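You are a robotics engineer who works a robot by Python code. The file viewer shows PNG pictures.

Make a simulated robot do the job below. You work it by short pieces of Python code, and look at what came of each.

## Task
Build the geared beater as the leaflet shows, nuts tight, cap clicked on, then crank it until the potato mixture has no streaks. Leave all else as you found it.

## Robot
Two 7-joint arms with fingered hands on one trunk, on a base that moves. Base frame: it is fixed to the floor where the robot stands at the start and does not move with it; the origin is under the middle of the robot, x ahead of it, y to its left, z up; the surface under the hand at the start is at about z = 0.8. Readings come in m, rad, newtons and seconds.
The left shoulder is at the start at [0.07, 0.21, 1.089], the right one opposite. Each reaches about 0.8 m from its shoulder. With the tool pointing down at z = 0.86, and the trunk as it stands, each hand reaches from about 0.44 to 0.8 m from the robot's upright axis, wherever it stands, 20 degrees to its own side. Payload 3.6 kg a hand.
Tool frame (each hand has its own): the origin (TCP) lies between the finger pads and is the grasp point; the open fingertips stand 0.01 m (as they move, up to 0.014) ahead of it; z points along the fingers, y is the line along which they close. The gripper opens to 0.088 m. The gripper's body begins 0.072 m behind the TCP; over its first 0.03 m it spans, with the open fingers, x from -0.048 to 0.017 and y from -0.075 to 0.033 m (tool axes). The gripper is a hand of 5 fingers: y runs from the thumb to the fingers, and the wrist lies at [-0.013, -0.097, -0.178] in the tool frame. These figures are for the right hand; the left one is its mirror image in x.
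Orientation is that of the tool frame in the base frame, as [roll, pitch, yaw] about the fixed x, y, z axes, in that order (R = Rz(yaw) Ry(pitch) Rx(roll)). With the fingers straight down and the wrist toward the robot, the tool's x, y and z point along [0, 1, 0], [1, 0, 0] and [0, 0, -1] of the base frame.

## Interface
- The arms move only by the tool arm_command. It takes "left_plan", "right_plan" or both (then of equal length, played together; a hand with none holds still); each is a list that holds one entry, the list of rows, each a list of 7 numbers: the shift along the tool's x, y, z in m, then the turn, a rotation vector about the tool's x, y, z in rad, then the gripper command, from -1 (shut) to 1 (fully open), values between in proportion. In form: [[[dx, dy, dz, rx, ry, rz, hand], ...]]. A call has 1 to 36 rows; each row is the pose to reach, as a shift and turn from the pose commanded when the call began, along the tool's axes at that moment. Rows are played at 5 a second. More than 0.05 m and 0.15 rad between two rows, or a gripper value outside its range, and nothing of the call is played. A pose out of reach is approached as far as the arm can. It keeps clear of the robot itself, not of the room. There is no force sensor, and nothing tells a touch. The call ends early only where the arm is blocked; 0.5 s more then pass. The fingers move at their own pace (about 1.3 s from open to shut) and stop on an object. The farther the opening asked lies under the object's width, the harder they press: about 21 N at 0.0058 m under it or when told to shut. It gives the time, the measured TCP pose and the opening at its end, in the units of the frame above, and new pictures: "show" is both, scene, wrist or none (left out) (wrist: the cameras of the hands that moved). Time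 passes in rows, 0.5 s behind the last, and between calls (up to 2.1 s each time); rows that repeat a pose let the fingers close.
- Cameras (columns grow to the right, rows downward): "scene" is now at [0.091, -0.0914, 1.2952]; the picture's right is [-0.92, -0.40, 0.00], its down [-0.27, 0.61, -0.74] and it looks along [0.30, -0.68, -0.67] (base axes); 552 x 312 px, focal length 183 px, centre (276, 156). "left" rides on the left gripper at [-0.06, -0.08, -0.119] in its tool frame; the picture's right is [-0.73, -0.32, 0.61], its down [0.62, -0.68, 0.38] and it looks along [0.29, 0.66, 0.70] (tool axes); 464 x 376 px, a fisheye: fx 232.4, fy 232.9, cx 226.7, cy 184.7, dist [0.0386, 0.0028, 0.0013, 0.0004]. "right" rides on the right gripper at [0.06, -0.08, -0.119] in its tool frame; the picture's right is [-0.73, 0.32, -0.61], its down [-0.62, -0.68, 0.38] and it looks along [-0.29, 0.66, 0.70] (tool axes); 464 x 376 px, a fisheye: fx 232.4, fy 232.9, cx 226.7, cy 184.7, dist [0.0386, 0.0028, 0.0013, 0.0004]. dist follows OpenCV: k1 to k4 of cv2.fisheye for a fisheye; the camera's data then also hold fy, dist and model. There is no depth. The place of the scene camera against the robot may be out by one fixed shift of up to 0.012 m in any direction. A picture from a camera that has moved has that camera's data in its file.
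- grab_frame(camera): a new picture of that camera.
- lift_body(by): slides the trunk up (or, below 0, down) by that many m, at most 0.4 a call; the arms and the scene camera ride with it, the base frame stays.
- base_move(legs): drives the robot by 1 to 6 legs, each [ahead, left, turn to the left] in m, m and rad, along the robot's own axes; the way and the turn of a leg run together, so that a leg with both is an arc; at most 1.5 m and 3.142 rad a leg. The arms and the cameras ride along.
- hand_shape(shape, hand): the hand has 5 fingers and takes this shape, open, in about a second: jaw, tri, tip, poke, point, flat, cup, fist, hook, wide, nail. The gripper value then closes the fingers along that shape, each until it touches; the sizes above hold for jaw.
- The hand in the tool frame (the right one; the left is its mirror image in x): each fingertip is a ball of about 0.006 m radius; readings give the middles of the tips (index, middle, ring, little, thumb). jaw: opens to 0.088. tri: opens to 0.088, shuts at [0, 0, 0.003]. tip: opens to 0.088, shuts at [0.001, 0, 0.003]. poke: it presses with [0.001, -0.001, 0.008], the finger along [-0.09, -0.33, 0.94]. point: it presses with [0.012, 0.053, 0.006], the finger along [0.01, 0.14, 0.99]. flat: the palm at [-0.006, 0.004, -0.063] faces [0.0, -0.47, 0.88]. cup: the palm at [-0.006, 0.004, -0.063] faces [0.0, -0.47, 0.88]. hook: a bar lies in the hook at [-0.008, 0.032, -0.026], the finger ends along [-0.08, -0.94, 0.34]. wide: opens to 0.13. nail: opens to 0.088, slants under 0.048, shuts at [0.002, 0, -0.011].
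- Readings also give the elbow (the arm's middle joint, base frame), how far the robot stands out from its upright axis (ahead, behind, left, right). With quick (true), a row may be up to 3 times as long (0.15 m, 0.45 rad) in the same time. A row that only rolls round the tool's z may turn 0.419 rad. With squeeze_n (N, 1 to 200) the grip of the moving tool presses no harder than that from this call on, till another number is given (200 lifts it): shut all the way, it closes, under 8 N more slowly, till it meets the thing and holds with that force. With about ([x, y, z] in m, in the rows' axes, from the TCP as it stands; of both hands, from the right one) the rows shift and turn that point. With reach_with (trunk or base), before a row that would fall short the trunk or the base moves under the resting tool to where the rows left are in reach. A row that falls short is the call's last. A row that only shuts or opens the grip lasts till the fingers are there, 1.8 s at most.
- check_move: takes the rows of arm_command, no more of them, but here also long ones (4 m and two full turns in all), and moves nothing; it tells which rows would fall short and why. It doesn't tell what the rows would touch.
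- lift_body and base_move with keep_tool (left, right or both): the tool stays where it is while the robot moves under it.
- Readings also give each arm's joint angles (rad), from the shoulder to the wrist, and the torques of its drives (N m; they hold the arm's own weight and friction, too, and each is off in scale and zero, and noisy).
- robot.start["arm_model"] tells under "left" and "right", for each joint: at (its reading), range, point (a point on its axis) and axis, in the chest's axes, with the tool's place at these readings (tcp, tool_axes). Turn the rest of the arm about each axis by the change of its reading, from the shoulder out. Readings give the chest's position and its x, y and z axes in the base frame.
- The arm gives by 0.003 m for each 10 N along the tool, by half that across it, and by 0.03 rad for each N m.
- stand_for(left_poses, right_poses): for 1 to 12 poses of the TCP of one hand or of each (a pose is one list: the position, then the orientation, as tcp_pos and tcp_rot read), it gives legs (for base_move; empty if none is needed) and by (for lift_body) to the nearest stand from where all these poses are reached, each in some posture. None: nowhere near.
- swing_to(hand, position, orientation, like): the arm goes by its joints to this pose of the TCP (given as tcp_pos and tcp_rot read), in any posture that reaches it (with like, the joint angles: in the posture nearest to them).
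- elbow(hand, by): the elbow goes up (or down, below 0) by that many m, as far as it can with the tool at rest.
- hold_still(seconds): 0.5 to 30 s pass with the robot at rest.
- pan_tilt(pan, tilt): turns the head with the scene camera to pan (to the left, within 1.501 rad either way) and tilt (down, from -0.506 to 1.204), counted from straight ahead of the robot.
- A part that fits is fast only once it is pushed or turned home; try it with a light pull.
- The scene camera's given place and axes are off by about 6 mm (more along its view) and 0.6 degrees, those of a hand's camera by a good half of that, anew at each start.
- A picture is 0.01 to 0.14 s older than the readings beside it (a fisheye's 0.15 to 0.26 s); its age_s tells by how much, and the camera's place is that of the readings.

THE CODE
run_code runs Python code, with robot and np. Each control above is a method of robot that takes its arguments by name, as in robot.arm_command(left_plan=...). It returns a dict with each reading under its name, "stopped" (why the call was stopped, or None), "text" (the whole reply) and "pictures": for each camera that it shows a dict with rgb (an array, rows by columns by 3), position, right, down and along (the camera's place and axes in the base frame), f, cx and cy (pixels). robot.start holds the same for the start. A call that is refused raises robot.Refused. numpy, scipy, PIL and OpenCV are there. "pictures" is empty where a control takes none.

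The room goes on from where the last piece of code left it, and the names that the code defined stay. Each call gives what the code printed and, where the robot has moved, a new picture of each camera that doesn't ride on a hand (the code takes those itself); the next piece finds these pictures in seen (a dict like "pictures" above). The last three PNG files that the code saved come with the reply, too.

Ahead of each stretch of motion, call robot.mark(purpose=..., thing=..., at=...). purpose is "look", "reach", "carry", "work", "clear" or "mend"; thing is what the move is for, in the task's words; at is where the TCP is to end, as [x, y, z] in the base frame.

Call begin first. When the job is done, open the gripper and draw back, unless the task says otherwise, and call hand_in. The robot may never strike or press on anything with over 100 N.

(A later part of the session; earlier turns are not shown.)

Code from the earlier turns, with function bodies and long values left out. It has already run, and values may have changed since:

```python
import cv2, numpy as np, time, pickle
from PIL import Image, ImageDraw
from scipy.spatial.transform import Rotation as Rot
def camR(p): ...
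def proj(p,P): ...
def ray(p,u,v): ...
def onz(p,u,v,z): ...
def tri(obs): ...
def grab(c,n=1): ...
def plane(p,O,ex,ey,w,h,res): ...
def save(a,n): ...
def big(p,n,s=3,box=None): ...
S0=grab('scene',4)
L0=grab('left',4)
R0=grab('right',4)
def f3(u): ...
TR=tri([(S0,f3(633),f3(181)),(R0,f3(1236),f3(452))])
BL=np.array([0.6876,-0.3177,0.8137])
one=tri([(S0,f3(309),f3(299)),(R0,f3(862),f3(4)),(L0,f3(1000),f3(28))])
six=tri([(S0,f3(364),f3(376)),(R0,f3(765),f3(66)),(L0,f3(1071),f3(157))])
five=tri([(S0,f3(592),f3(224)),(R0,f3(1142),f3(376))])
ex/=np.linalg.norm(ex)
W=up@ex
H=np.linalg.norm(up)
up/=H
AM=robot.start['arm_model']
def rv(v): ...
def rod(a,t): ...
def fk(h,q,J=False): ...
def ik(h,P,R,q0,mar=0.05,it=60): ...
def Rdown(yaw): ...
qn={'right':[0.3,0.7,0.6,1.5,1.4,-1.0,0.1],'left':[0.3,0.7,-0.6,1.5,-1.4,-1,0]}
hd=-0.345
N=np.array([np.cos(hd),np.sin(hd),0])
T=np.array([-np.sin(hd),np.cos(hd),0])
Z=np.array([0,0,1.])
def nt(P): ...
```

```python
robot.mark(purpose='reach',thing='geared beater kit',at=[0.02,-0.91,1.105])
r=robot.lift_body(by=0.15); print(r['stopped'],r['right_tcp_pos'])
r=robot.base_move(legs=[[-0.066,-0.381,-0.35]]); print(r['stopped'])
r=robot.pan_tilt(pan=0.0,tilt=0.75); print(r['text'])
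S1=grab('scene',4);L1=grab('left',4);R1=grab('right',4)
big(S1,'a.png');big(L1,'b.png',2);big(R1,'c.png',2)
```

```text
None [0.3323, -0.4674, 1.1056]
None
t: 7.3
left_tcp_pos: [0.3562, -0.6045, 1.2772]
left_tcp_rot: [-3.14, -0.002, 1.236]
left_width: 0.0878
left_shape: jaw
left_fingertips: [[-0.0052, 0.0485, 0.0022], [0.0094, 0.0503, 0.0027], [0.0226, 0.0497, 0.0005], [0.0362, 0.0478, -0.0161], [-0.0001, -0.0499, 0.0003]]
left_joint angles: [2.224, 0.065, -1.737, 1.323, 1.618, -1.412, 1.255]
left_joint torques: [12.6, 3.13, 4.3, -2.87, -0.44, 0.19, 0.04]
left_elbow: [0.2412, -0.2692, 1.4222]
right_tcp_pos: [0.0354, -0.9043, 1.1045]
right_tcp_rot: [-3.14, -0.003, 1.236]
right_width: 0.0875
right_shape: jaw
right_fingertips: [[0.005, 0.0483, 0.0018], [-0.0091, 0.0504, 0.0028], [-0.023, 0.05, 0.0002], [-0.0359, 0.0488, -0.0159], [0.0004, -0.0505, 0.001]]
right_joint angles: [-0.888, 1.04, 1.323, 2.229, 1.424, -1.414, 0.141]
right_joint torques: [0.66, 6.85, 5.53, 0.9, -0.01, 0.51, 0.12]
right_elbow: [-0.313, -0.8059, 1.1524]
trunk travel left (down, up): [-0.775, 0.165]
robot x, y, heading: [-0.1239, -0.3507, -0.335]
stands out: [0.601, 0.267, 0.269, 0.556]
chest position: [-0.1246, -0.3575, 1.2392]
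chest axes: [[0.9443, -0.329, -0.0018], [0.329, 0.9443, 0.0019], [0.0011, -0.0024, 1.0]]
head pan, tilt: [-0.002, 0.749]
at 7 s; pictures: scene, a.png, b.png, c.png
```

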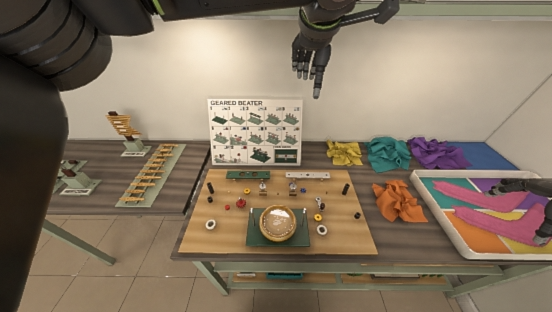

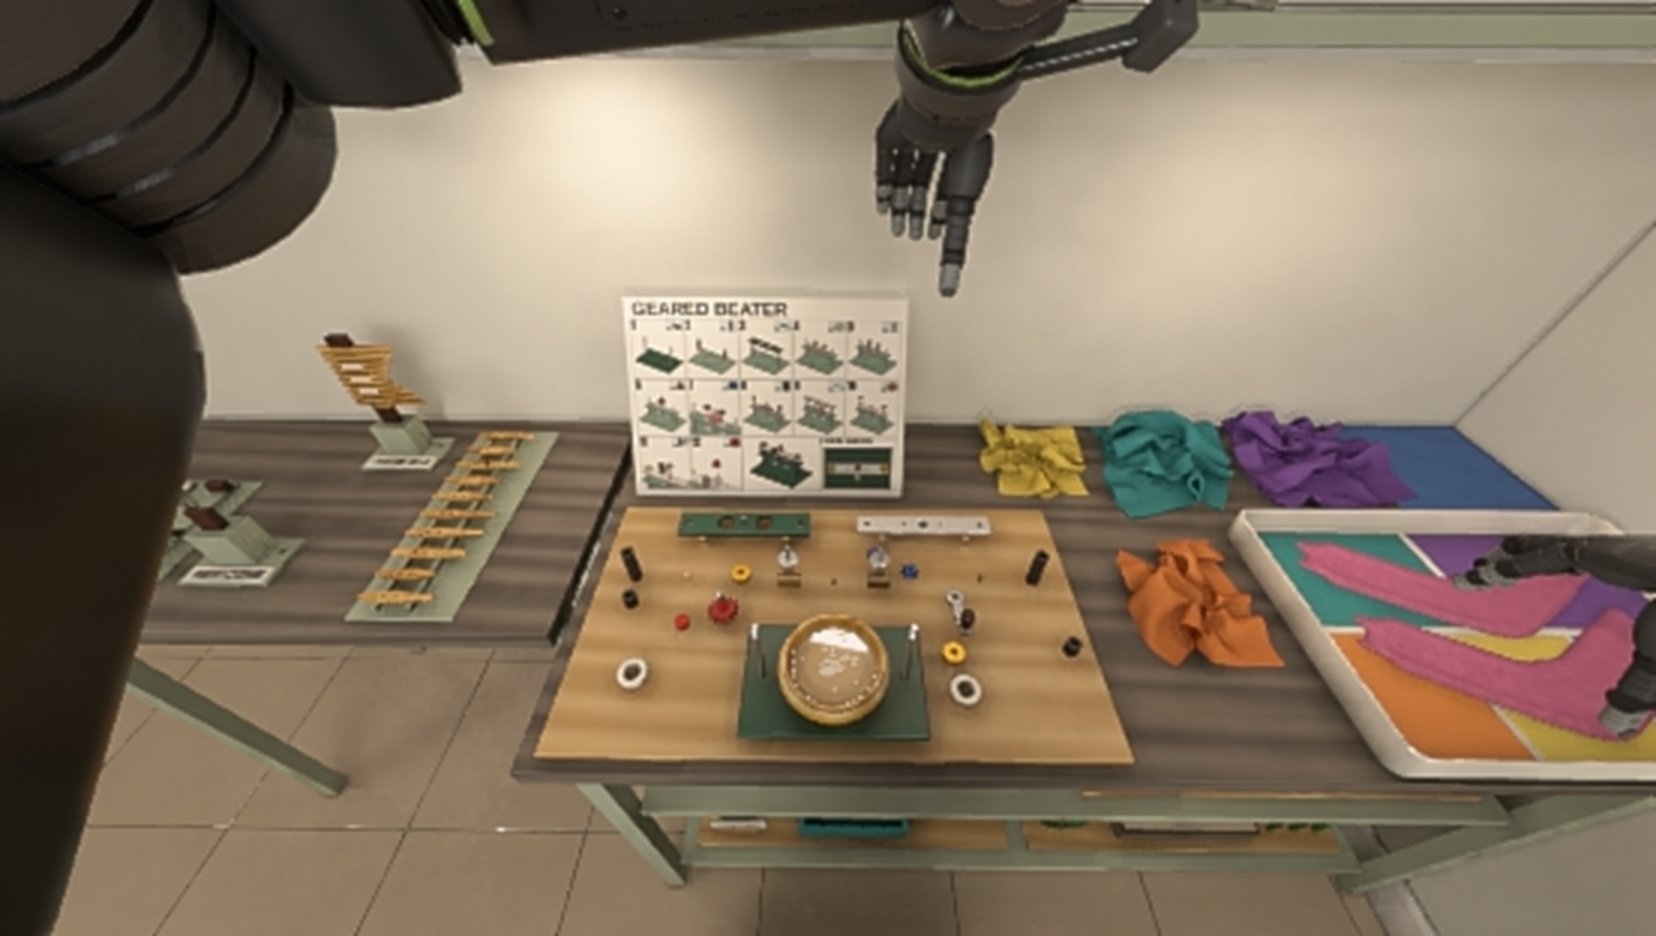

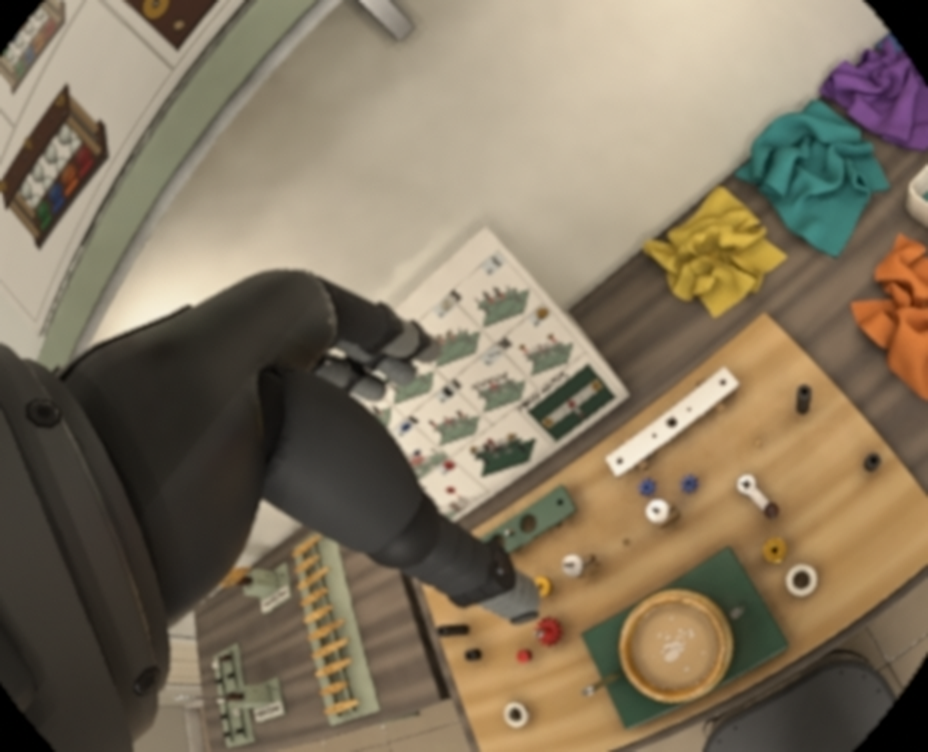

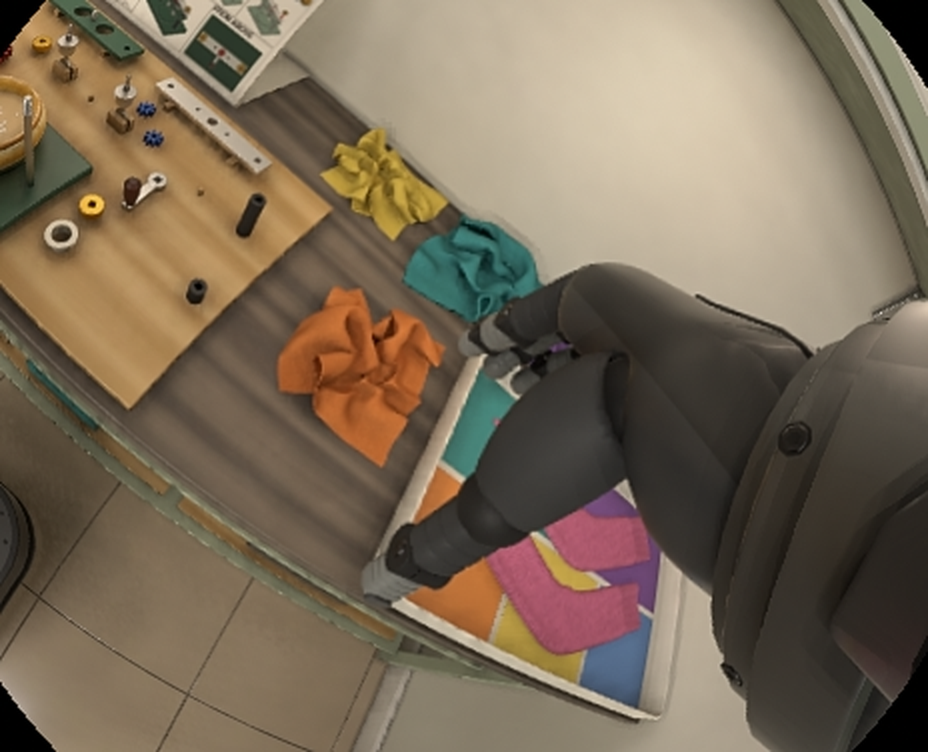

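```python
hd=-0.345; RW=rv([0,0,hd]); OW=np.array([-0.125,-0.357,0])
def toW(P): return (np.asarray(P,float)-OW)@RW
def toB(P): return RW@np.asarray(P,float)+OW
def picW(p):
    p=dict(p); p['position']=toW(p['position'])
    for k in('right','down','along'): p[k]=np.asarray(p[k])@RW
    return p
def poseW(r,h): return toW(r[h+'_tcp_pos']), RW.T@Rot.from_euler('xyz',r[h+'_tcp_rot']).as_matrix()
PIC={}
for k,p in dict(S0=S0,L0=L0,R0=R0,S1=S1,L1=L1,R1=R1).items(): PIC[k]=picW(p)
g=robot.grab_frame(camera='right'); print(g.keys()); print(g['text'])
print(r['right_tcp_pos'],r['right_tcp_rot'],type(r['right_tcp_rot']))
def gridcrop(p,box,s,n,step=10,marks=None):
    im=Image.fromarray(p['rgb']).crop(box); im=im.resize((im.width*s,im.height*s),Image.BICUBIC); d=ImageDraw.Draw(im)
    for u in range((box[0]//step+1)*step,box[2],step):
        x=(u-box[0]+.5)*s; d.line([x,0,x,6],fill=(0,255,255)); d.text((x+2,6),str(u),fill=(0,255,255))
        for v in range((box[1]//step+1)*step,box[3],step):
            y=(v-box[1]+.5)*s; d.point([x,y],fill=(0,255,255))
    for v in range((box[1]//step+1)*step,box[3],step):
        y=(v-box[1]+.5)*s; d.line([0,y,6,y],fill=(0,255,255)); d.text((8,y-5),str(v),fill=(0,255,255))
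    if marks is not None:
        for u,v in np.reshape(marks,(-1,2)):
            x=(u-box[0]+.5)*s;y=(v-box[1]+.5)*s; d.ellipse([x-1,y-1,x+1,y+1],fill=(255,0,255))
    if n: im.save(n)
    return im
gridcrop(PIC['S1'],(170,155,385,265),7,'a.png')
gridcrop(PIC['L1'],(205,150,464,376),5,'b.png')
gridcrop(PIC['R1'],(0,0,175,210),7,'c.png')
```

```text
dict_keys(['stopped', 'text', 'taken', 'pictures'])
taken
[0.0354, -0.9043, 1.1045] [-3.14, -0.003, 1.236] <class 'list'>
at 7 s; pictures: a.png, b.png, c.png
```

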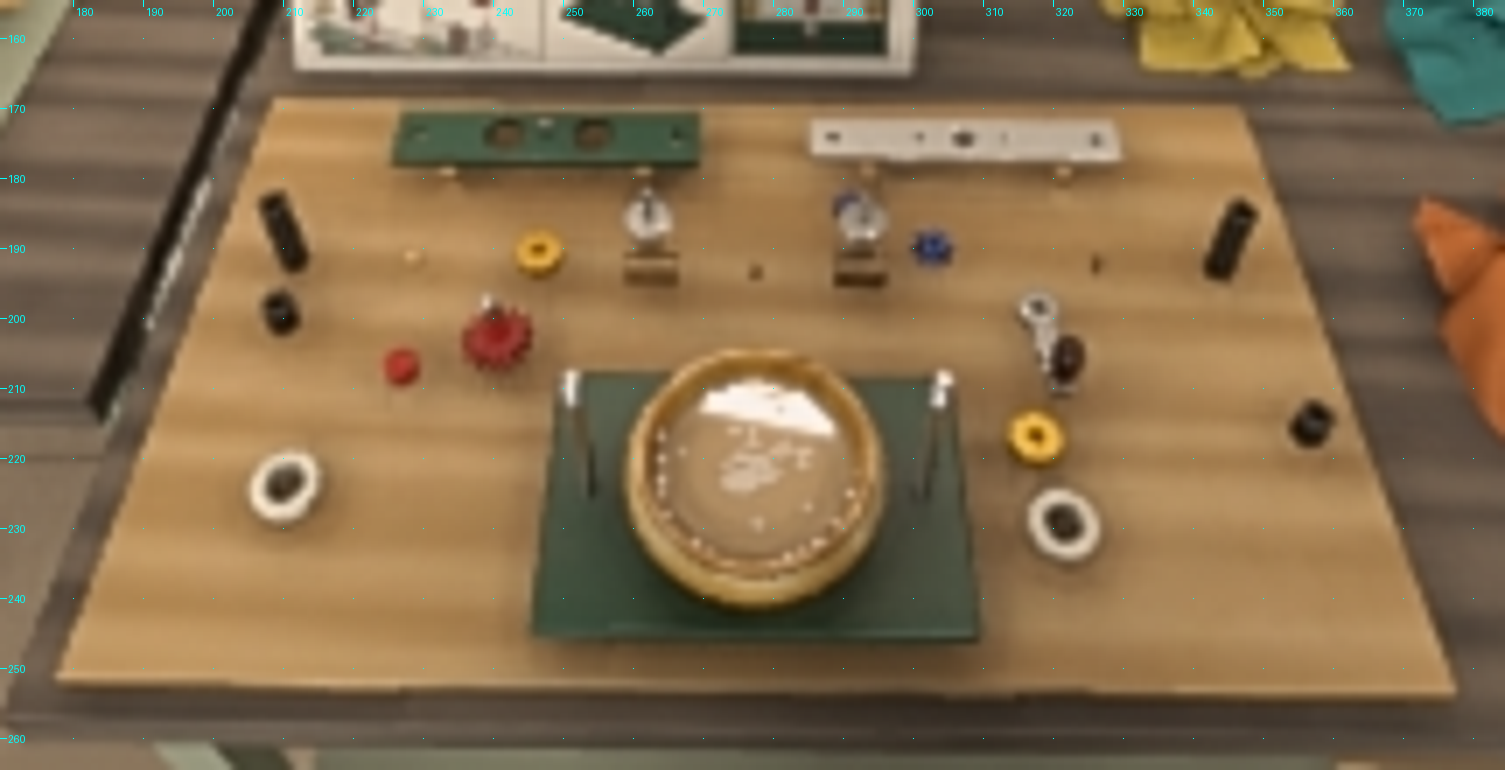

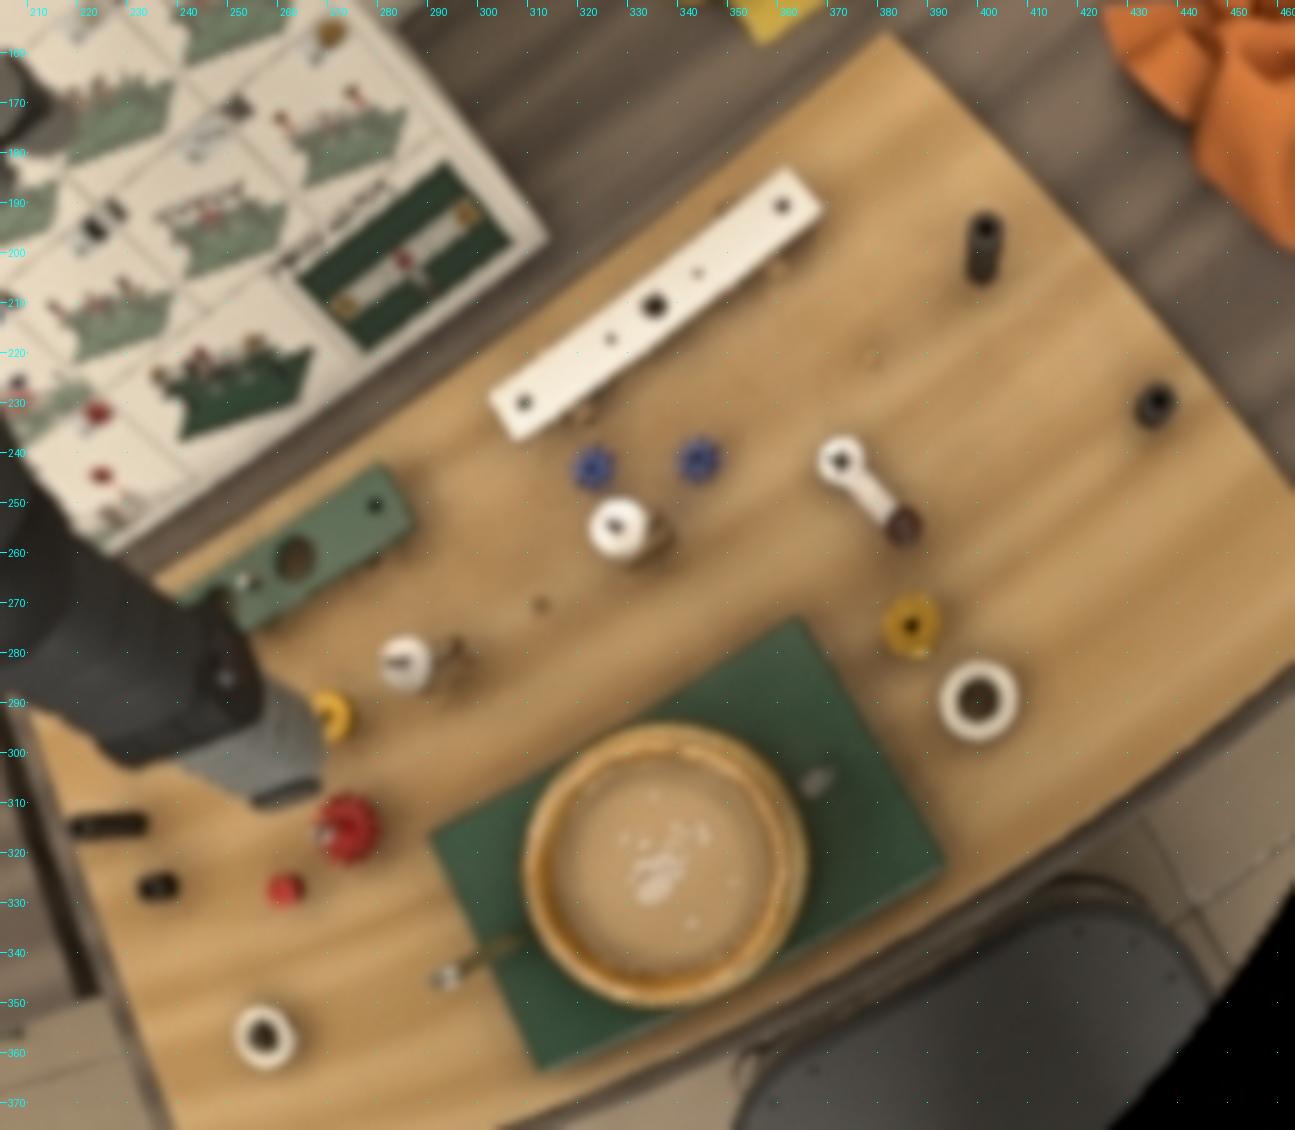

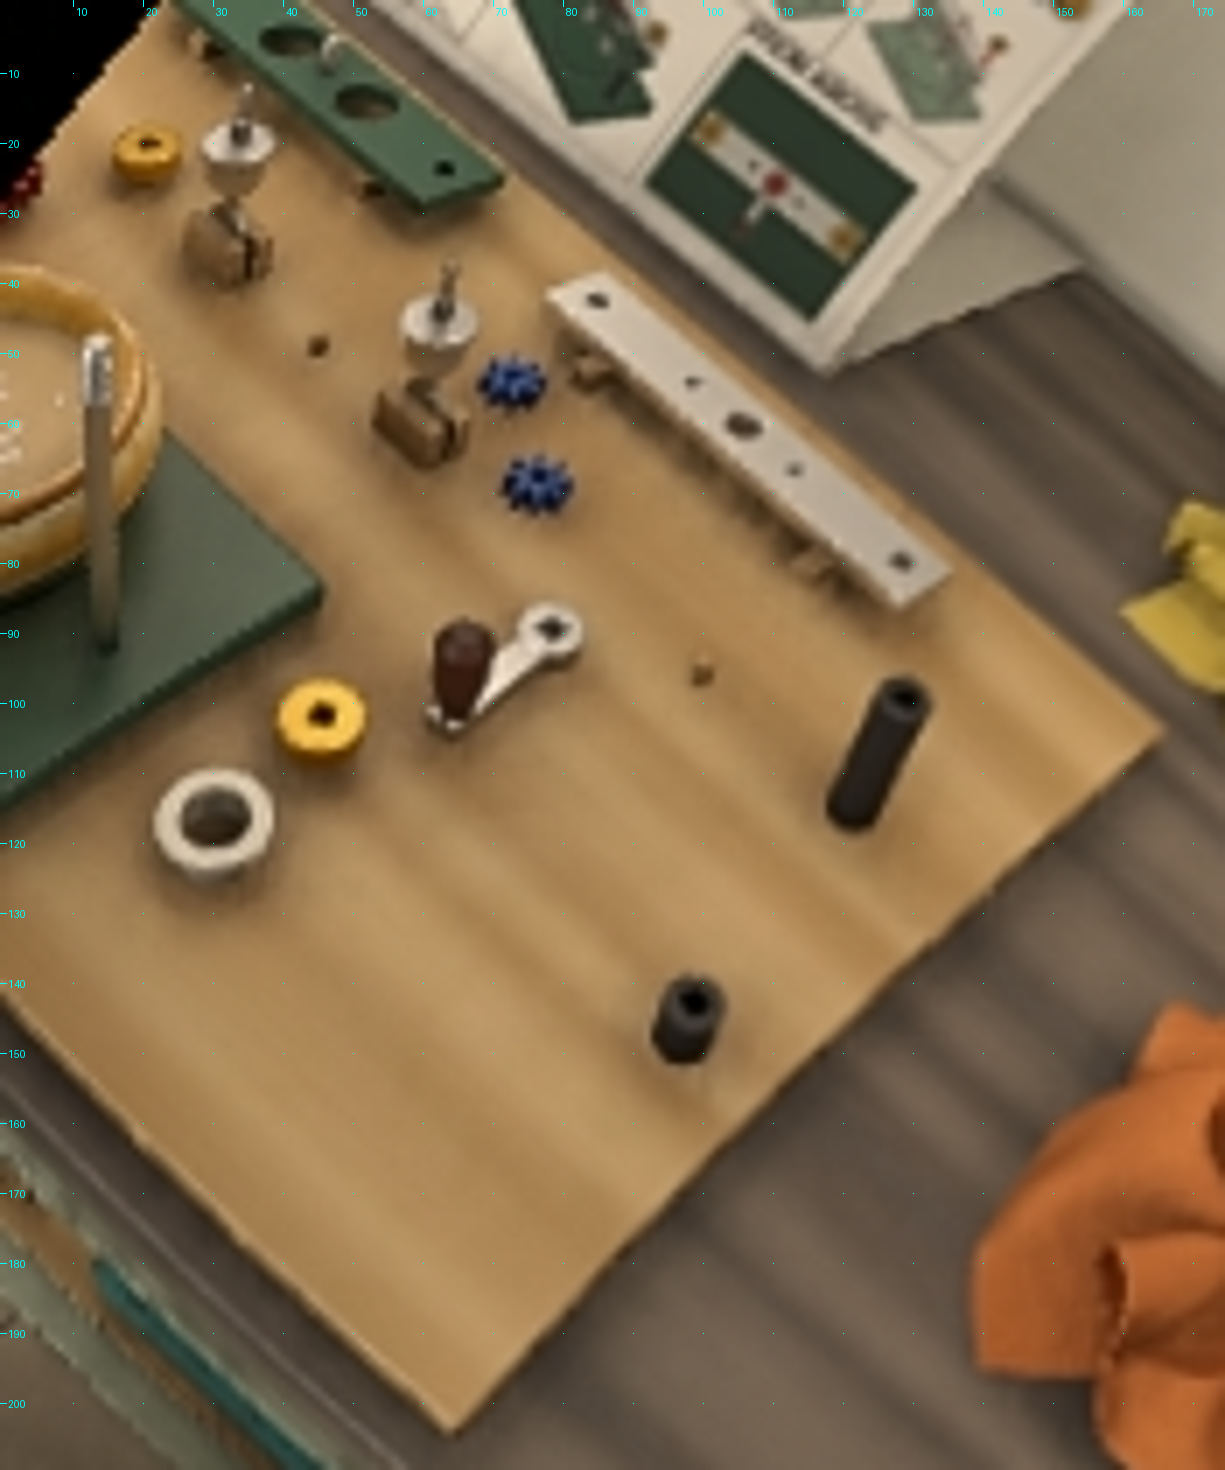

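```python
gridcrop(PIC['R0'],(30,50,260,280),6,'a.png')
gridcrop(PIC['R0'],(190,230,360,376),8,'b.png')
gridcrop(PIC['S0'],(140,105,345,260),7,'c.png')
```

```text
at 7 s; pictures: a.png, b.png, c.png
```

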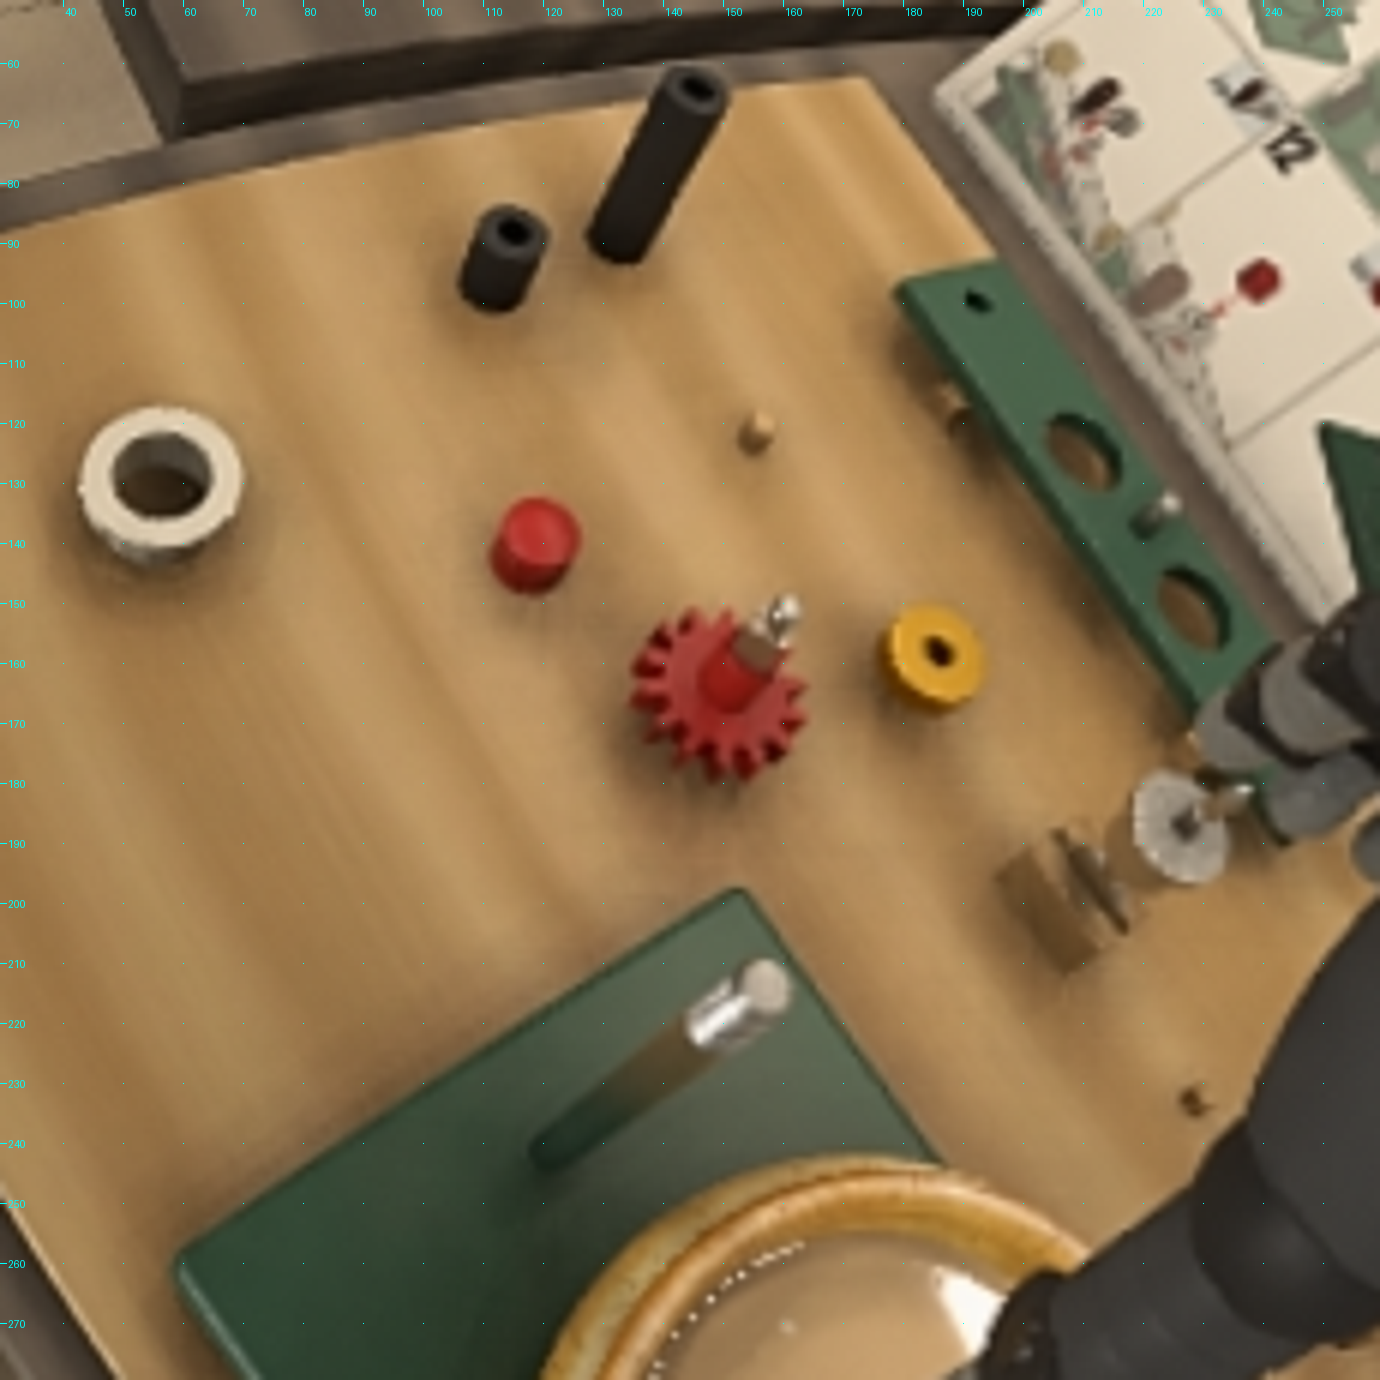

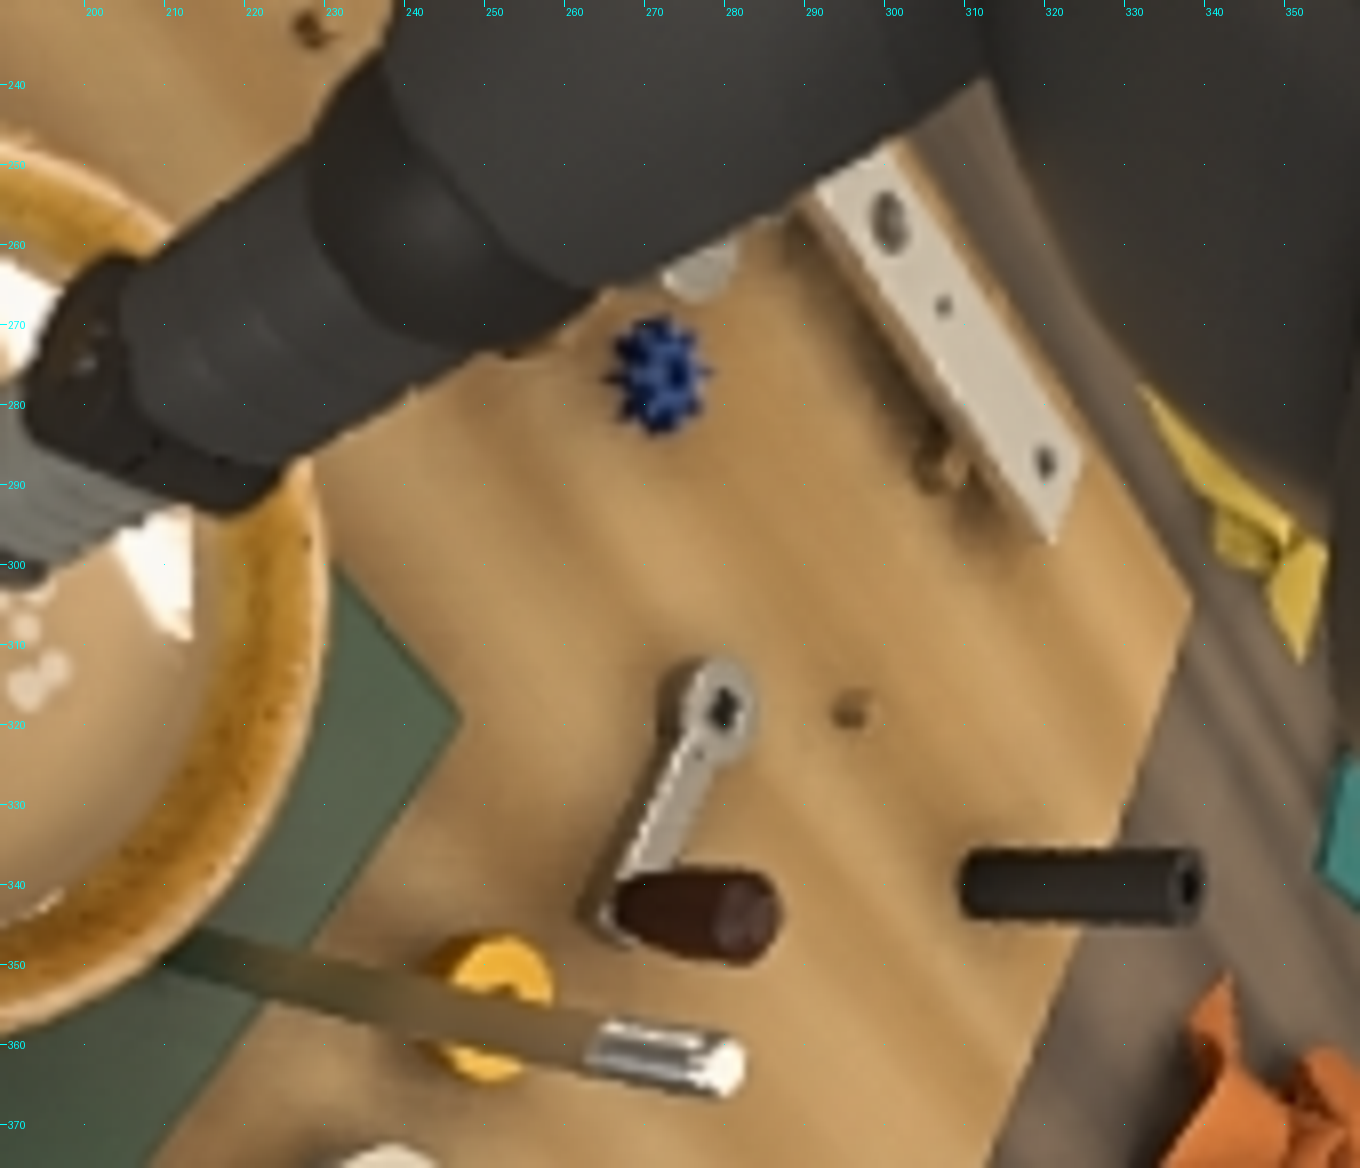

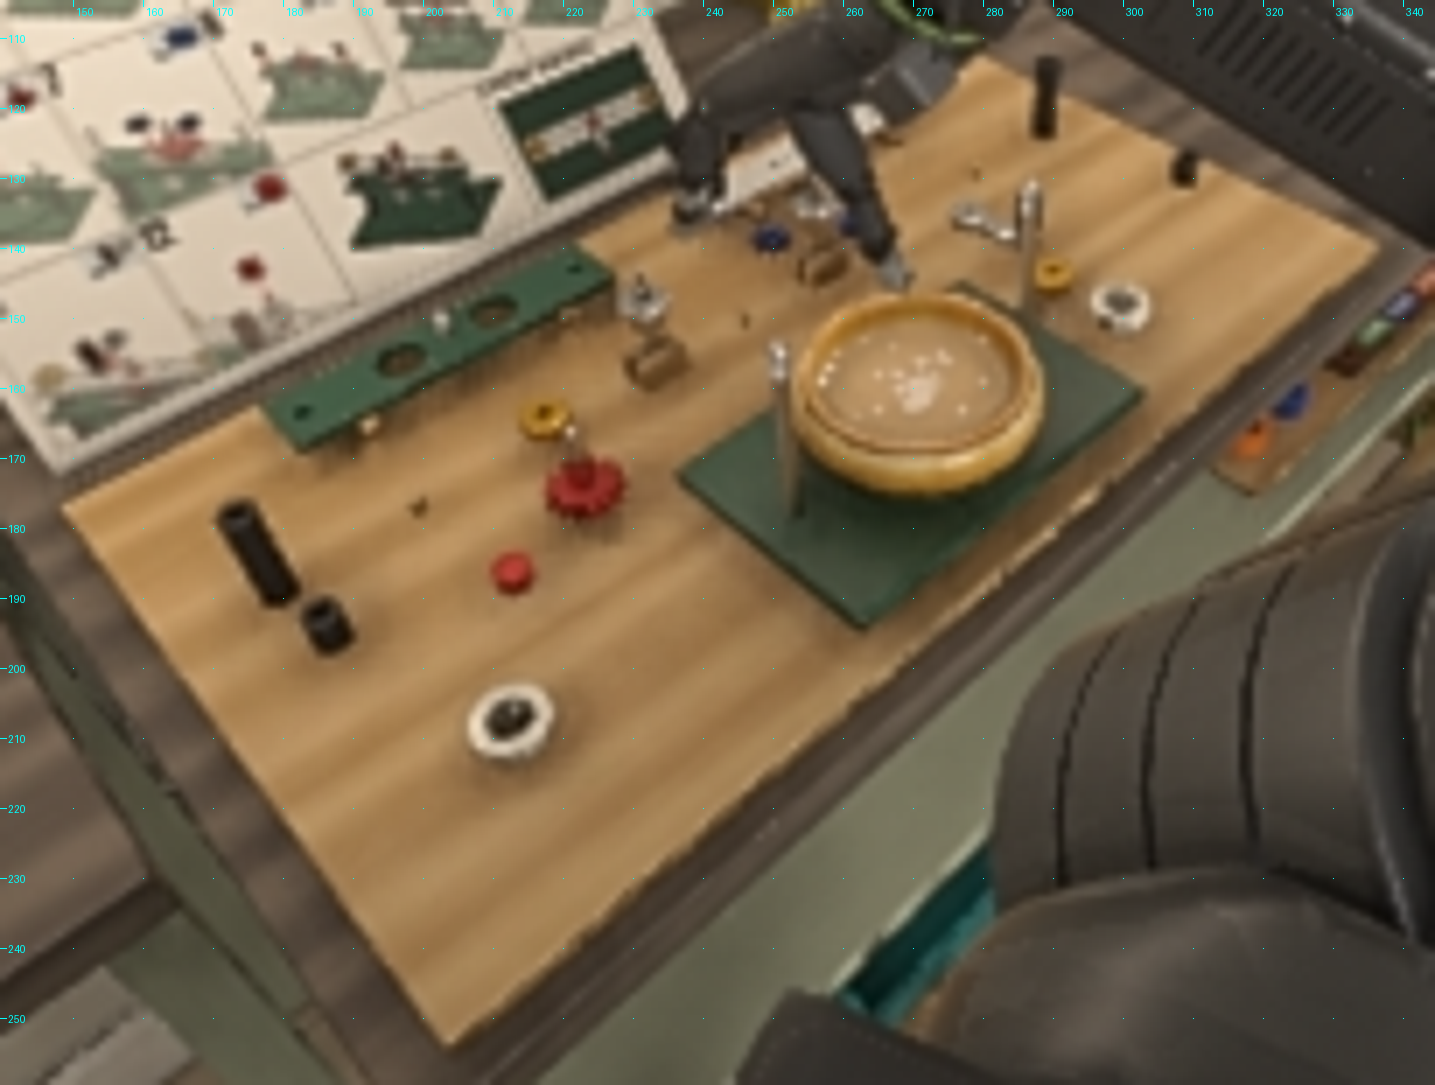

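```python
OBS={}  # (pic,name)->(u,v,sig)
def addobs(pk,box,s,d,sig=0.4):
    for k,(X,Y) in d.items(): OBS[(pk,k)]=(box[0]+X/s-.5,box[1]+Y/s-.5,sig)
addobs('S1',(170,155),7,dict(matFL=(275,99),matFR=(1240,106),matNL=(56,683),matNR=(1457,694),brL=(420,134),brR=(678,136),brBL=(505,134),brBR=(592,135),tpL=(832,137),tpR=(1096,140),tpC=(963,138),tpSL=(919,137),nutL=(538,249),nutR=(1037,435),bushL=(285,485),bushR=(1064,523),cap=(401,364),crank=(1038,307),postL=(570,378),postR=(944,380),baseNL=(532,634),baseNR=(980,637),pin2=(933,245),longL=(274,202),longR=(1242,210),shortL=(278,301),shortR=(1316,413),bt1=(648,215),bt2=(862,217)))
addobs('L1',(205,150),5,dict(matFR=(886,30),tpL=(524,403),tpR=(782,206),tpC=(654,306),tpSL=(611,339),tpSR=(698,273),brR=(375,506),brBR=(296,558),pin1=(592,468),pin2=(699,459),crank=(841,461),nutR=(911,626),bushR=(979,700),bushL=(263,1037),cap=(283,890),longR=(986,228),shortR=(1159,401),baseFL=(428,835),baseFR=(797,614),baseNR=(947,864),baseNL=(540,1073),bt1=(406,663),bt2=(618,527),postL=(443,979),postR=(812,784)),0.5)
addobs('R1',(0,0),7,dict(matFR=(1165,735),matNR=(452,1436),tpL=(597,300),tpR=(902,561),tpC=(743,426),tpSL=(692,382),tpSR=(794,470),brR=(445,168),brBR=(367,102),brBL=(290,41),pin1=(513,379),pin2=(538,481),crank=(551,628),nutR=(321,714),nutL=(149,143),bushR=(215,818),longR=(905,697),shortR=(694,1001),baseFR=(324,585),postR=(97,346),bt1=(238,142),bt2=(439,321),knob=(465,642)))
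addobs('R0',(30,50),6,dict(matFL=(864,77),longL=(696,91),shortL=(513,232),bushL=(162,477),cap=(540,531),nutL=(938,652),brL=(978,301),brBL=(1085,452),brBR=(1194,608),baseFL=(739,886),baseNL=(173,1267),postL=(766,985),bt1=(1181,828),gear=(787,607),brPin=(1168,504)))
addobs('R0',(190,230),8,dict(matFR=(1192,602),tpC=(888,222),tpSR=(943,306),tpR=(1045,462),crank=(724,708),longR=(1186,885),baseFR=(463,717),postR=(724,1068),pin2=(666,374),knob=(750,917)))
addobs('S0',(140,105),7,dict(matFL=(62,510),matNL=(449,1048),matNR=(1381,246),matFR=(979,54),brL=(303,412),brR=(574,268),brBL=(402,359),brBR=(492,311),nutL=(543,413),nutR=(1053,272),bushL=(511,719),bushR=(1121,304),cap=(512,567),longL=(236,514),shortL=(323,611),baseFL=(677,475),baseNL=(862,624),baseNR=(1145,391),postL=(779,349),postR=(1031,186),pin1=(771,236),gear=(570,429),brPin=(440,317)),0.5)
addobs('L0',(0,0),3,dict(matFL=(1160,441),longL=(1331,550),shortL=(1356,640),brL=(1335,420)),0.6)
addobs('L1',(205,150),5,dict(gear=(326,835),knob=(904,526),brPin=(243,582)),0.7)
CAL={c:np.zeros(6) for c in 'SLR'}; DP={}; LM={}; ST=np.zeros(3)
OLD={'S0','L0','R0'}
def corr(p,c,d=None,st=None):
    R=camR(p); pos=p['position']+R@c[:3]; R=R@rv(c[3:])
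    if d is not None: pos=pos+d[:3]; R=rv(d[3:])@R
    if st is not None: Rz=rv([0,0,st[2]]); pos=Rz@pos+[st[0],st[1],0]; R=Rz@R
    q=dict(p); q['position']=pos; q['right'],q['down'],q['along']=R.T; return q
def CP(k,own=True): return corr(PIC[k],CAL[k[0]],DP.get(k) if own else None,ST if k in OLD else None)
from scipy.sparse import lil_matrix
SIGT,SIGR=0.0003,0.0015
def BA(verbose=True):
    global ST
    from collections import Counter
    cnt=Counter(n for _,n in OBS); names=sorted(n for n in cnt if cnt[n]>1); pics=sorted({k for k,n in OBS if n in names})
    for n in names:
        if n not in LM: LM[n]=tri([(CP(k),*OBS[(k,m)][:2]) for k,m in OBS if m==n])[0]
    x0=np.r_[CAL['S'],CAL['L'],CAL['R'],ST,np.concatenate([DP.get(k,np.zeros(6)) for k in pics]),np.concatenate([LM[n] for n in names])]
    o=21+6*len(pics); idx={k:[(names.index(n),OBS[(kk,n)]) for kk,n in OBS if kk==k and n in names] for k in pics}
    ii={k:np.array([a for a,b in idx[k]]) for k in pics}; ob={k:np.array([b for a,b in idx[k]]) for k in pics}
    pri=np.r_[[.005]*3,[.01]*3,([.003]*3+[.006]*3)*2,[.003,.003,.005],np.concatenate([[.001]*3+[.003]*3 if k[0]=='S' else [SIGT]*3+[SIGR]*3 for k in pics])]
    def f(x,split=False):
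        X=x[o:].reshape(-1,3); out=[]
        for j,k in enumerate(pics):
            ci='SLR'.index(k[0])*6
            p=corr(PIC[k],x[ci:ci+6],x[21+6*j:27+6*j],x[18:21] if k in OLD else None)
            e=proj(p,X[ii[k]])-ob[k][:,:2]
            out.append(e if split else (e/ob[k][:,2:3]).ravel())
        return out if split else np.r_[np.concatenate(out),x[:o]/pri]
    m=len(f(x0)); Sp=lil_matrix((m,len(x0))); r0=0
    for j,k in enumerate(pics):
        ci='SLR'.index(k[0])*6
        for a in ii[k]:
            Sp[r0:r0+2,ci:ci+6]=1; Sp[r0:r0+2,21+6*j:27+6*j]=1; Sp[r0:r0+2,o+3*a:o+3*a+3]=1
            if k in OLD: Sp[r0:r0+2,18:21]=1
            r0+=2
    for a in range(o): Sp[r0+a,a]=1
    from scipy.optimize._numdiff import approx_derivative,group_columns
    gr=group_columns(Sp); x=x0.copy()
    for it in range(8):
        e=f(x); J=approx_derivative(f,x,method='2-point',abs_step=1e-7,sparsity=(Sp,gr)).toarray()
        w=np.ones(m); w[:r0]=1/np.sqrt(1+(e[:r0]/2)**2)
        Jw=J*w[:,None]; Hh=Jw.T@Jw; dx=-np.linalg.solve(Hh,Jw.T@(e*w)); x+=dx
        if abs(dx).max()<1e-5: break
    sd=np.sqrt(np.diag(np.linalg.inv(Hh)))
    for j,c in enumerate('SLR'): CAL[c]=x[6*j:6*j+6].copy()
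    ST=x[18:21].copy()
    for j,k in enumerate(pics): DP[k]=x[21+6*j:27+6*j].copy()
    global LSD; LSD={}
    for j,n in enumerate(names): LM[n]=x[o+3*j:o+3*j+3].copy(); LSD[n]=sd[o+3*j:o+3*j+3]
    if verbose:
        for j,c in enumerate('SLR'): print(c,np.round(CAL[c]*1000,1),'+-',np.round(sd[6*j:6*j+6]*1000,1))
        print('stand',ST*1000)
        for k,e in zip(pics,f(x,True)):
            bad=[(names[a],np.round(z,1).tolist()) for a,z in zip(ii[k],e) if np.linalg.norm(z)>1.0]
            print(k,len(e),'rms %.2f'%np.sqrt((e**2).mean()),np.round(DP[k]*1000,1),bad)
def showLM(ns=None):
    for n in (ns or sorted(LSD)): print('%-8s'%n,np.round(LM[n]*1000,1),np.round(LSD[n]*1000,1))
BA(); showLM()
```

```text
S [-2.5  3.8  4.3 -4.2 -0.9 -3.1] +- [2.3 2.7 2.2 4.1 4.  3.5]
L [-0.9 -0.3  1.  -2.8  2.  -1. ] +- [2.3 2.2 2.  3.8 4.  3.3]
R [ 1.3  1.2 -2.6  1.6  6.9 -2. ] +- [1.9 2.  2.1 3.3 3.2 2.7]
stand [0.2619 1.0735 0.5045]
L0 4 rms 0.19 [ 0.  -0.   0.  -0.2 -0.6  0.3] []
L1 28 rms 0.37 [-0.   0.  -0.   0.3  0.7 -0.2] [('postL', [-1.2, -0.1]), ('gear', [-2.2, 0.3])]
R0 25 rms 0.09 [-0.1  0.   0.   0.2 -0.2  0.1] []
R1 23 rms 0.11 [ 0.  -0.   0.  -0.4 -0.1 -0.1] []
S0 23 rms 0.52 [ 0.1  0.1 -0.2 -0.2  0.4  0.4] [('matFR', [-3.1, -0.9])]
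S1 29 rms 0.15 [ 0.  -0.  -0.   0.3  0.2 -0.1] []
baseFL   [513.6 106.3 821.9] [2.9 2.6 3.5]
baseFR   [ 514.  -102.1  822.7] [2.7 2.2 3. ]
baseNL   [380.8 105.  820.9] [2.4 2.4 3.4]
baseNR   [ 381.  -102.5  820.2] [2.5 2.1 3.6]
brBL     [678.5 160.3 829.1] [3.7 3.1 3.3]
brBR     [679.5 105.7 828.3] [3.5 2.9 3.2]
brL      [677.8 215.5 829.8] [3.6 3.2 3.1]
brPin    [678.8 133.3 842.4] [3.9 3.  3.5]
brR      [679.4  51.3 828.8] [3.5 2.9 3.4]
bt1      [588.2  62.4 863.1] [3.  2.6 3. ]
bt2      [588.8 -57.4 862.1] [3.  2.4 3.3]
bushL    [450.9 238.8 821.7] [2.7 3.  3.2]
bushR    [ 434.9 -150.2  822.2] [2.5 2.1 3.2]
cap      [520.3 195.1 822.1] [3.  3.  3.4]
crank    [ 561.7 -158.   819.5] [2.9 2.2 3.1]
gear     [533.8 143.5 863.2] [3.  2.7 3.3]
knob     [ 516.4 -163.1  847.3] [2.7 2.2 3. ]
longL    [592.6 273.1 866.9] [3.1 3.2 2.8]
longR    [ 593.5 -269.   866.7] [3.  2.3 3.1]
matFL    [723.2 323.3 810.9] [3.9 3.7 3.3]
matFR    [ 723.8 -319.2  809.3] [3.8 2.7 3.6]
matNL    [360.5 323.1 809.5] [3.  3.2 4.5]
matNR    [ 361.1 -319.4  809. ] [2.5 2.  3.6]
nutL     [594.3 129.2 824.1] [3.3 2.8 3.3]
nutR     [ 479.8 -143.   824.8] [2.7 2.2 3.2]
pin1     [632.2 -56.1 817.9] [3.3 2.6 3.5]
pin2     [ 604.6 -102.7  817.5] [3.1 2.4 3.1]
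postL    [447.6  84.  930.7] [2.4 2.3 2.8]
postR    [447.  -81.1 931.6] [2.3 2.  2.6]
shortL   [551.1 268.4 831.1] [3.  3.1 2.9]
shortR   [ 489.7 -288.9  831. ] [2.8 2.1 3.4]
tpC      [ 679.2 -128.1  827.6] [3.4 2.5 3.2]
tpL      [679.1 -45.4 828.1] [3.6 2.7 3.6]
tpR      [ 678.9 -210.5  828.1] [3.4 2.5 3.3]
tpSL     [ 679.  -100.4  828.1] [3.6 2.6 3.6]
tpSR     [ 679.  -155.5  827.7] [3.4 2.5 3.2]
at 7 s; pictures: none, as the robot has not moved
```

```python
from scipy.spatial.transform import Slerp
LAST=r
CMD={h:list(poseW(r,h)) for h in('left','right')}; GW={'left':0.088,'right':0.088}
LOG=[]
def D(deg): return Rdown(np.radians(deg))
def yawof(R): return np.degrees(np.arctan2(R[1,1],R[0,1]))
def gv(w): return float(np.clip(2*w/0.088-1,-1,1))
def path(h,wps,v=0.04,w=0.12,blend=0.03,n=None,ease=True,start=None):
    """wps: list of (P,R,width); None keeps the former. Rounded corners, eased ends. -> list of (P,R,width)"""
    P,R,g=start or (CMD[h][0],CMD[h][1],GW[h]); Ps=[np.array(P)];Rs=[R];gs=[g]
    for a in wps:
        a=list(a)+[None]*3
        Ps.append(Ps[-1] if a[0] is None else np.array(a[0],float)); Rs.append(Rs[-1] if a[1] is None else a[1]); gs.append(gs[-1] if a[2] is None else a[2])
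    rvs=[np.zeros(3)]
    Ls=[max(np.linalg.norm(Ps[i+1]-Ps[i])/v,np.linalg.norm(Rot.from_matrix(Rs[i+1]@Rs[i].T).as_rotvec())/w,1e-3) for i in range(len(Ps)-1)]
    s=np.r_[0,np.cumsum(Ls)]; Ps=np.array(Ps); sl=Slerp(s,Rot.from_matrix(np.array(Rs)))
    if n is None: n=max(1,int(np.ceil(s[-1]+(1.0 if ease and s[-1]>0.5 else 0))))
    if ease and n>=3:
        vel=np.ones(n); vel[0]=vel[-1]=0.5
        if n>=8: vel[-1]=0.4;vel[-2]=0.85; vel[0]=0.75
    else: vel=np.ones(n)
    ss=np.cumsum(vel)/vel.sum()*s[-1]; out=[]
    for t in ss:
        t=min(t,s[-1]); p=np.array([np.interp(t,s,Ps[:,k]) for k in range(3)])
        for i in range(1,len(s)-1):
            b=min(blend/v,0.45*Ls[i-1],0.45*Ls[i])
            if abs(t-s[i])<b:
                v0=(Ps[i]-Ps[i-1])/Ls[i-1]; v1=(Ps[i+1]-Ps[i])/Ls[i]; u=t-s[i]+b
                p=Ps[i]-v0*b+v0*u+(v1-v0)*u*u/(4*b)
        out.append((p,sl(t).as_matrix(),float(np.interp(t,s,gs))))
    return out
def rows(h,seq):
    P0,R0_=CMD[h]
    return [[*map(float,R0_.T@(p-P0)),*map(float,Rot.from_matrix(R0_.T@R).as_rotvec()),gv(g)] for p,R,g in seq]
def state(h,r=None):
    r=r or LAST; P,R=poseW(r,h); e=Rot.from_matrix(R@CMD[h][1].T).as_rotvec()
    return f"{h[0]}: at {np.round(P*1000,1)} yaw {yawof(R):.1f} meas-cmd {np.round((P-CMD[h][0])*1000,1)} rot {np.round(e*1000,0)} w {r[h+'_width']*1000:.1f} q {r[h+'_joint angles']}"
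def play(left=None,right=None,quiet=False,**kw):
    global LAST
    seqs={h:list(s) for h,s in(('left',left),('right',right)) if s}
    n=max(len(s) for s in seqs.values())
    for s in seqs.values(): s+= [s[-1]]*(n-len(s))
    r=robot.arm_command(**{h+'_plan':[rows(h,s)] for h,s in seqs.items()},show='none',**kw); LAST=r
    for h,s in seqs.items(): CMD[h]=[s[-1][0].copy(),s[-1][1].copy()]; GW[h]=s[-1][2]
    LOG.append(dict(r=r,cmd={h:(CMD[h][0].copy(),CMD[h][1].copy(),GW[h]) for h in CMD}))
    head=r['text'].split('t: ')[0].strip()
    if r['stopped'] or head: print('!!',r['stopped'],head)
    if not quiet:
        for h in seqs: print(state(h))
    return r
def check(left=None,right=None):
    seqs={h:list(s) for h,s in(('left',left),('right',right)) if s}
    n=max(len(s) for s in seqs.values())
    for s in seqs.values(): s+= [s[-1]]*(n-len(s))
    c=robot.check_move(**{h+'_plan':[rows(h,s)] for h,s in seqs.items()}); print(c['text']); return c
def mark(purpose,thing,P): robot.mark(purpose=purpose,thing=thing,at=[round(float(x),4) for x in toB(P)])
def both(lw,rw,**kw):
    n=max(len(path('left',lw,**kw)),len(path('right',rw,**kw)))
    return dict(left=path('left',lw,n=n,**kw),right=path('right',rw,n=n,**kw))
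for h,k in(('left','L1'),('right','R1')):
    P,R=poseW(r,h); print(h,P,R.T@(PIC[k]['position']-P),(R.T@camR(PIC[k])).ravel())
for h,k in(('left','L0'),('right','R0')):
    P,R=poseW(robot.start,h); print(h,P,R.T@(PIC[k]['position']-P),(R.T@camR(PIC[k])).ravel())
b=both([([0.5926,0.273,0.92],D(-50),0.045)],[([0.5935,-0.269,0.92],D(50),0.045)])
print(len(b['left'])); c=check(**b); print(c.keys())
```

```text
left [ 0.5365 -0.0702  1.2772] [-0.0606 -0.0802 -0.12  ] [-0.7267  0.6231  0.2893 -0.3228 -0.6814  0.6568  0.6064  0.3838  0.6963]
right [ 0.336  -0.4608  1.1045] [ 0.0606 -0.0823 -0.1199] [-0.7272 -0.6222 -0.2898  0.3227 -0.6826  0.6558 -0.6058  0.3833  0.6971]
left [0.5279 0.4858 1.127 ] [-0.058  -0.0793 -0.1209] [-0.728   0.6221  0.2884 -0.3226 -0.6818  0.6567  0.6051  0.385   0.6969]
right [0.4671 0.0514 0.9548] [ 0.0606 -0.0798 -0.1192] [-0.7267 -0.6225 -0.2906  0.3223 -0.6824  0.6561 -0.6067  0.3832  0.6965]
14
right hand would fall short: row 13, 14 (row 13: joint 1, 5 at its end (1 is at the shoulder); short by 0.025 m and 0.052 rad; another posture of the arm reaches the last pose; with reach_with the robot looks for a place from which the rows are in reach)
left fingertips at the last pose, as now bent (base frame): [[0.536, -0.347, 0.919], [0.549, -0.343, 0.918], [0.563, -0.338, 0.921], [0.574, -0.332, 0.937], [0.506, -0.252, 0.92]]
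right fingertips at the last pose, as now bent (base frame): [[0.381, -0.781, 0.919], [0.388, -0.792, 0.918], [0.395, -0.804, 0.921], [0.4, -0.816, 0.937], [0.298, -0.835, 0.92]]
dict_keys(['stopped', 'text', 'right hand would fall short', 'left fingertips at the last pose, as now bent (base frame)', 'right fingertips at the last pose, as now bent (base frame)', 'pictures'])
at 7 s; pictures: scene
```

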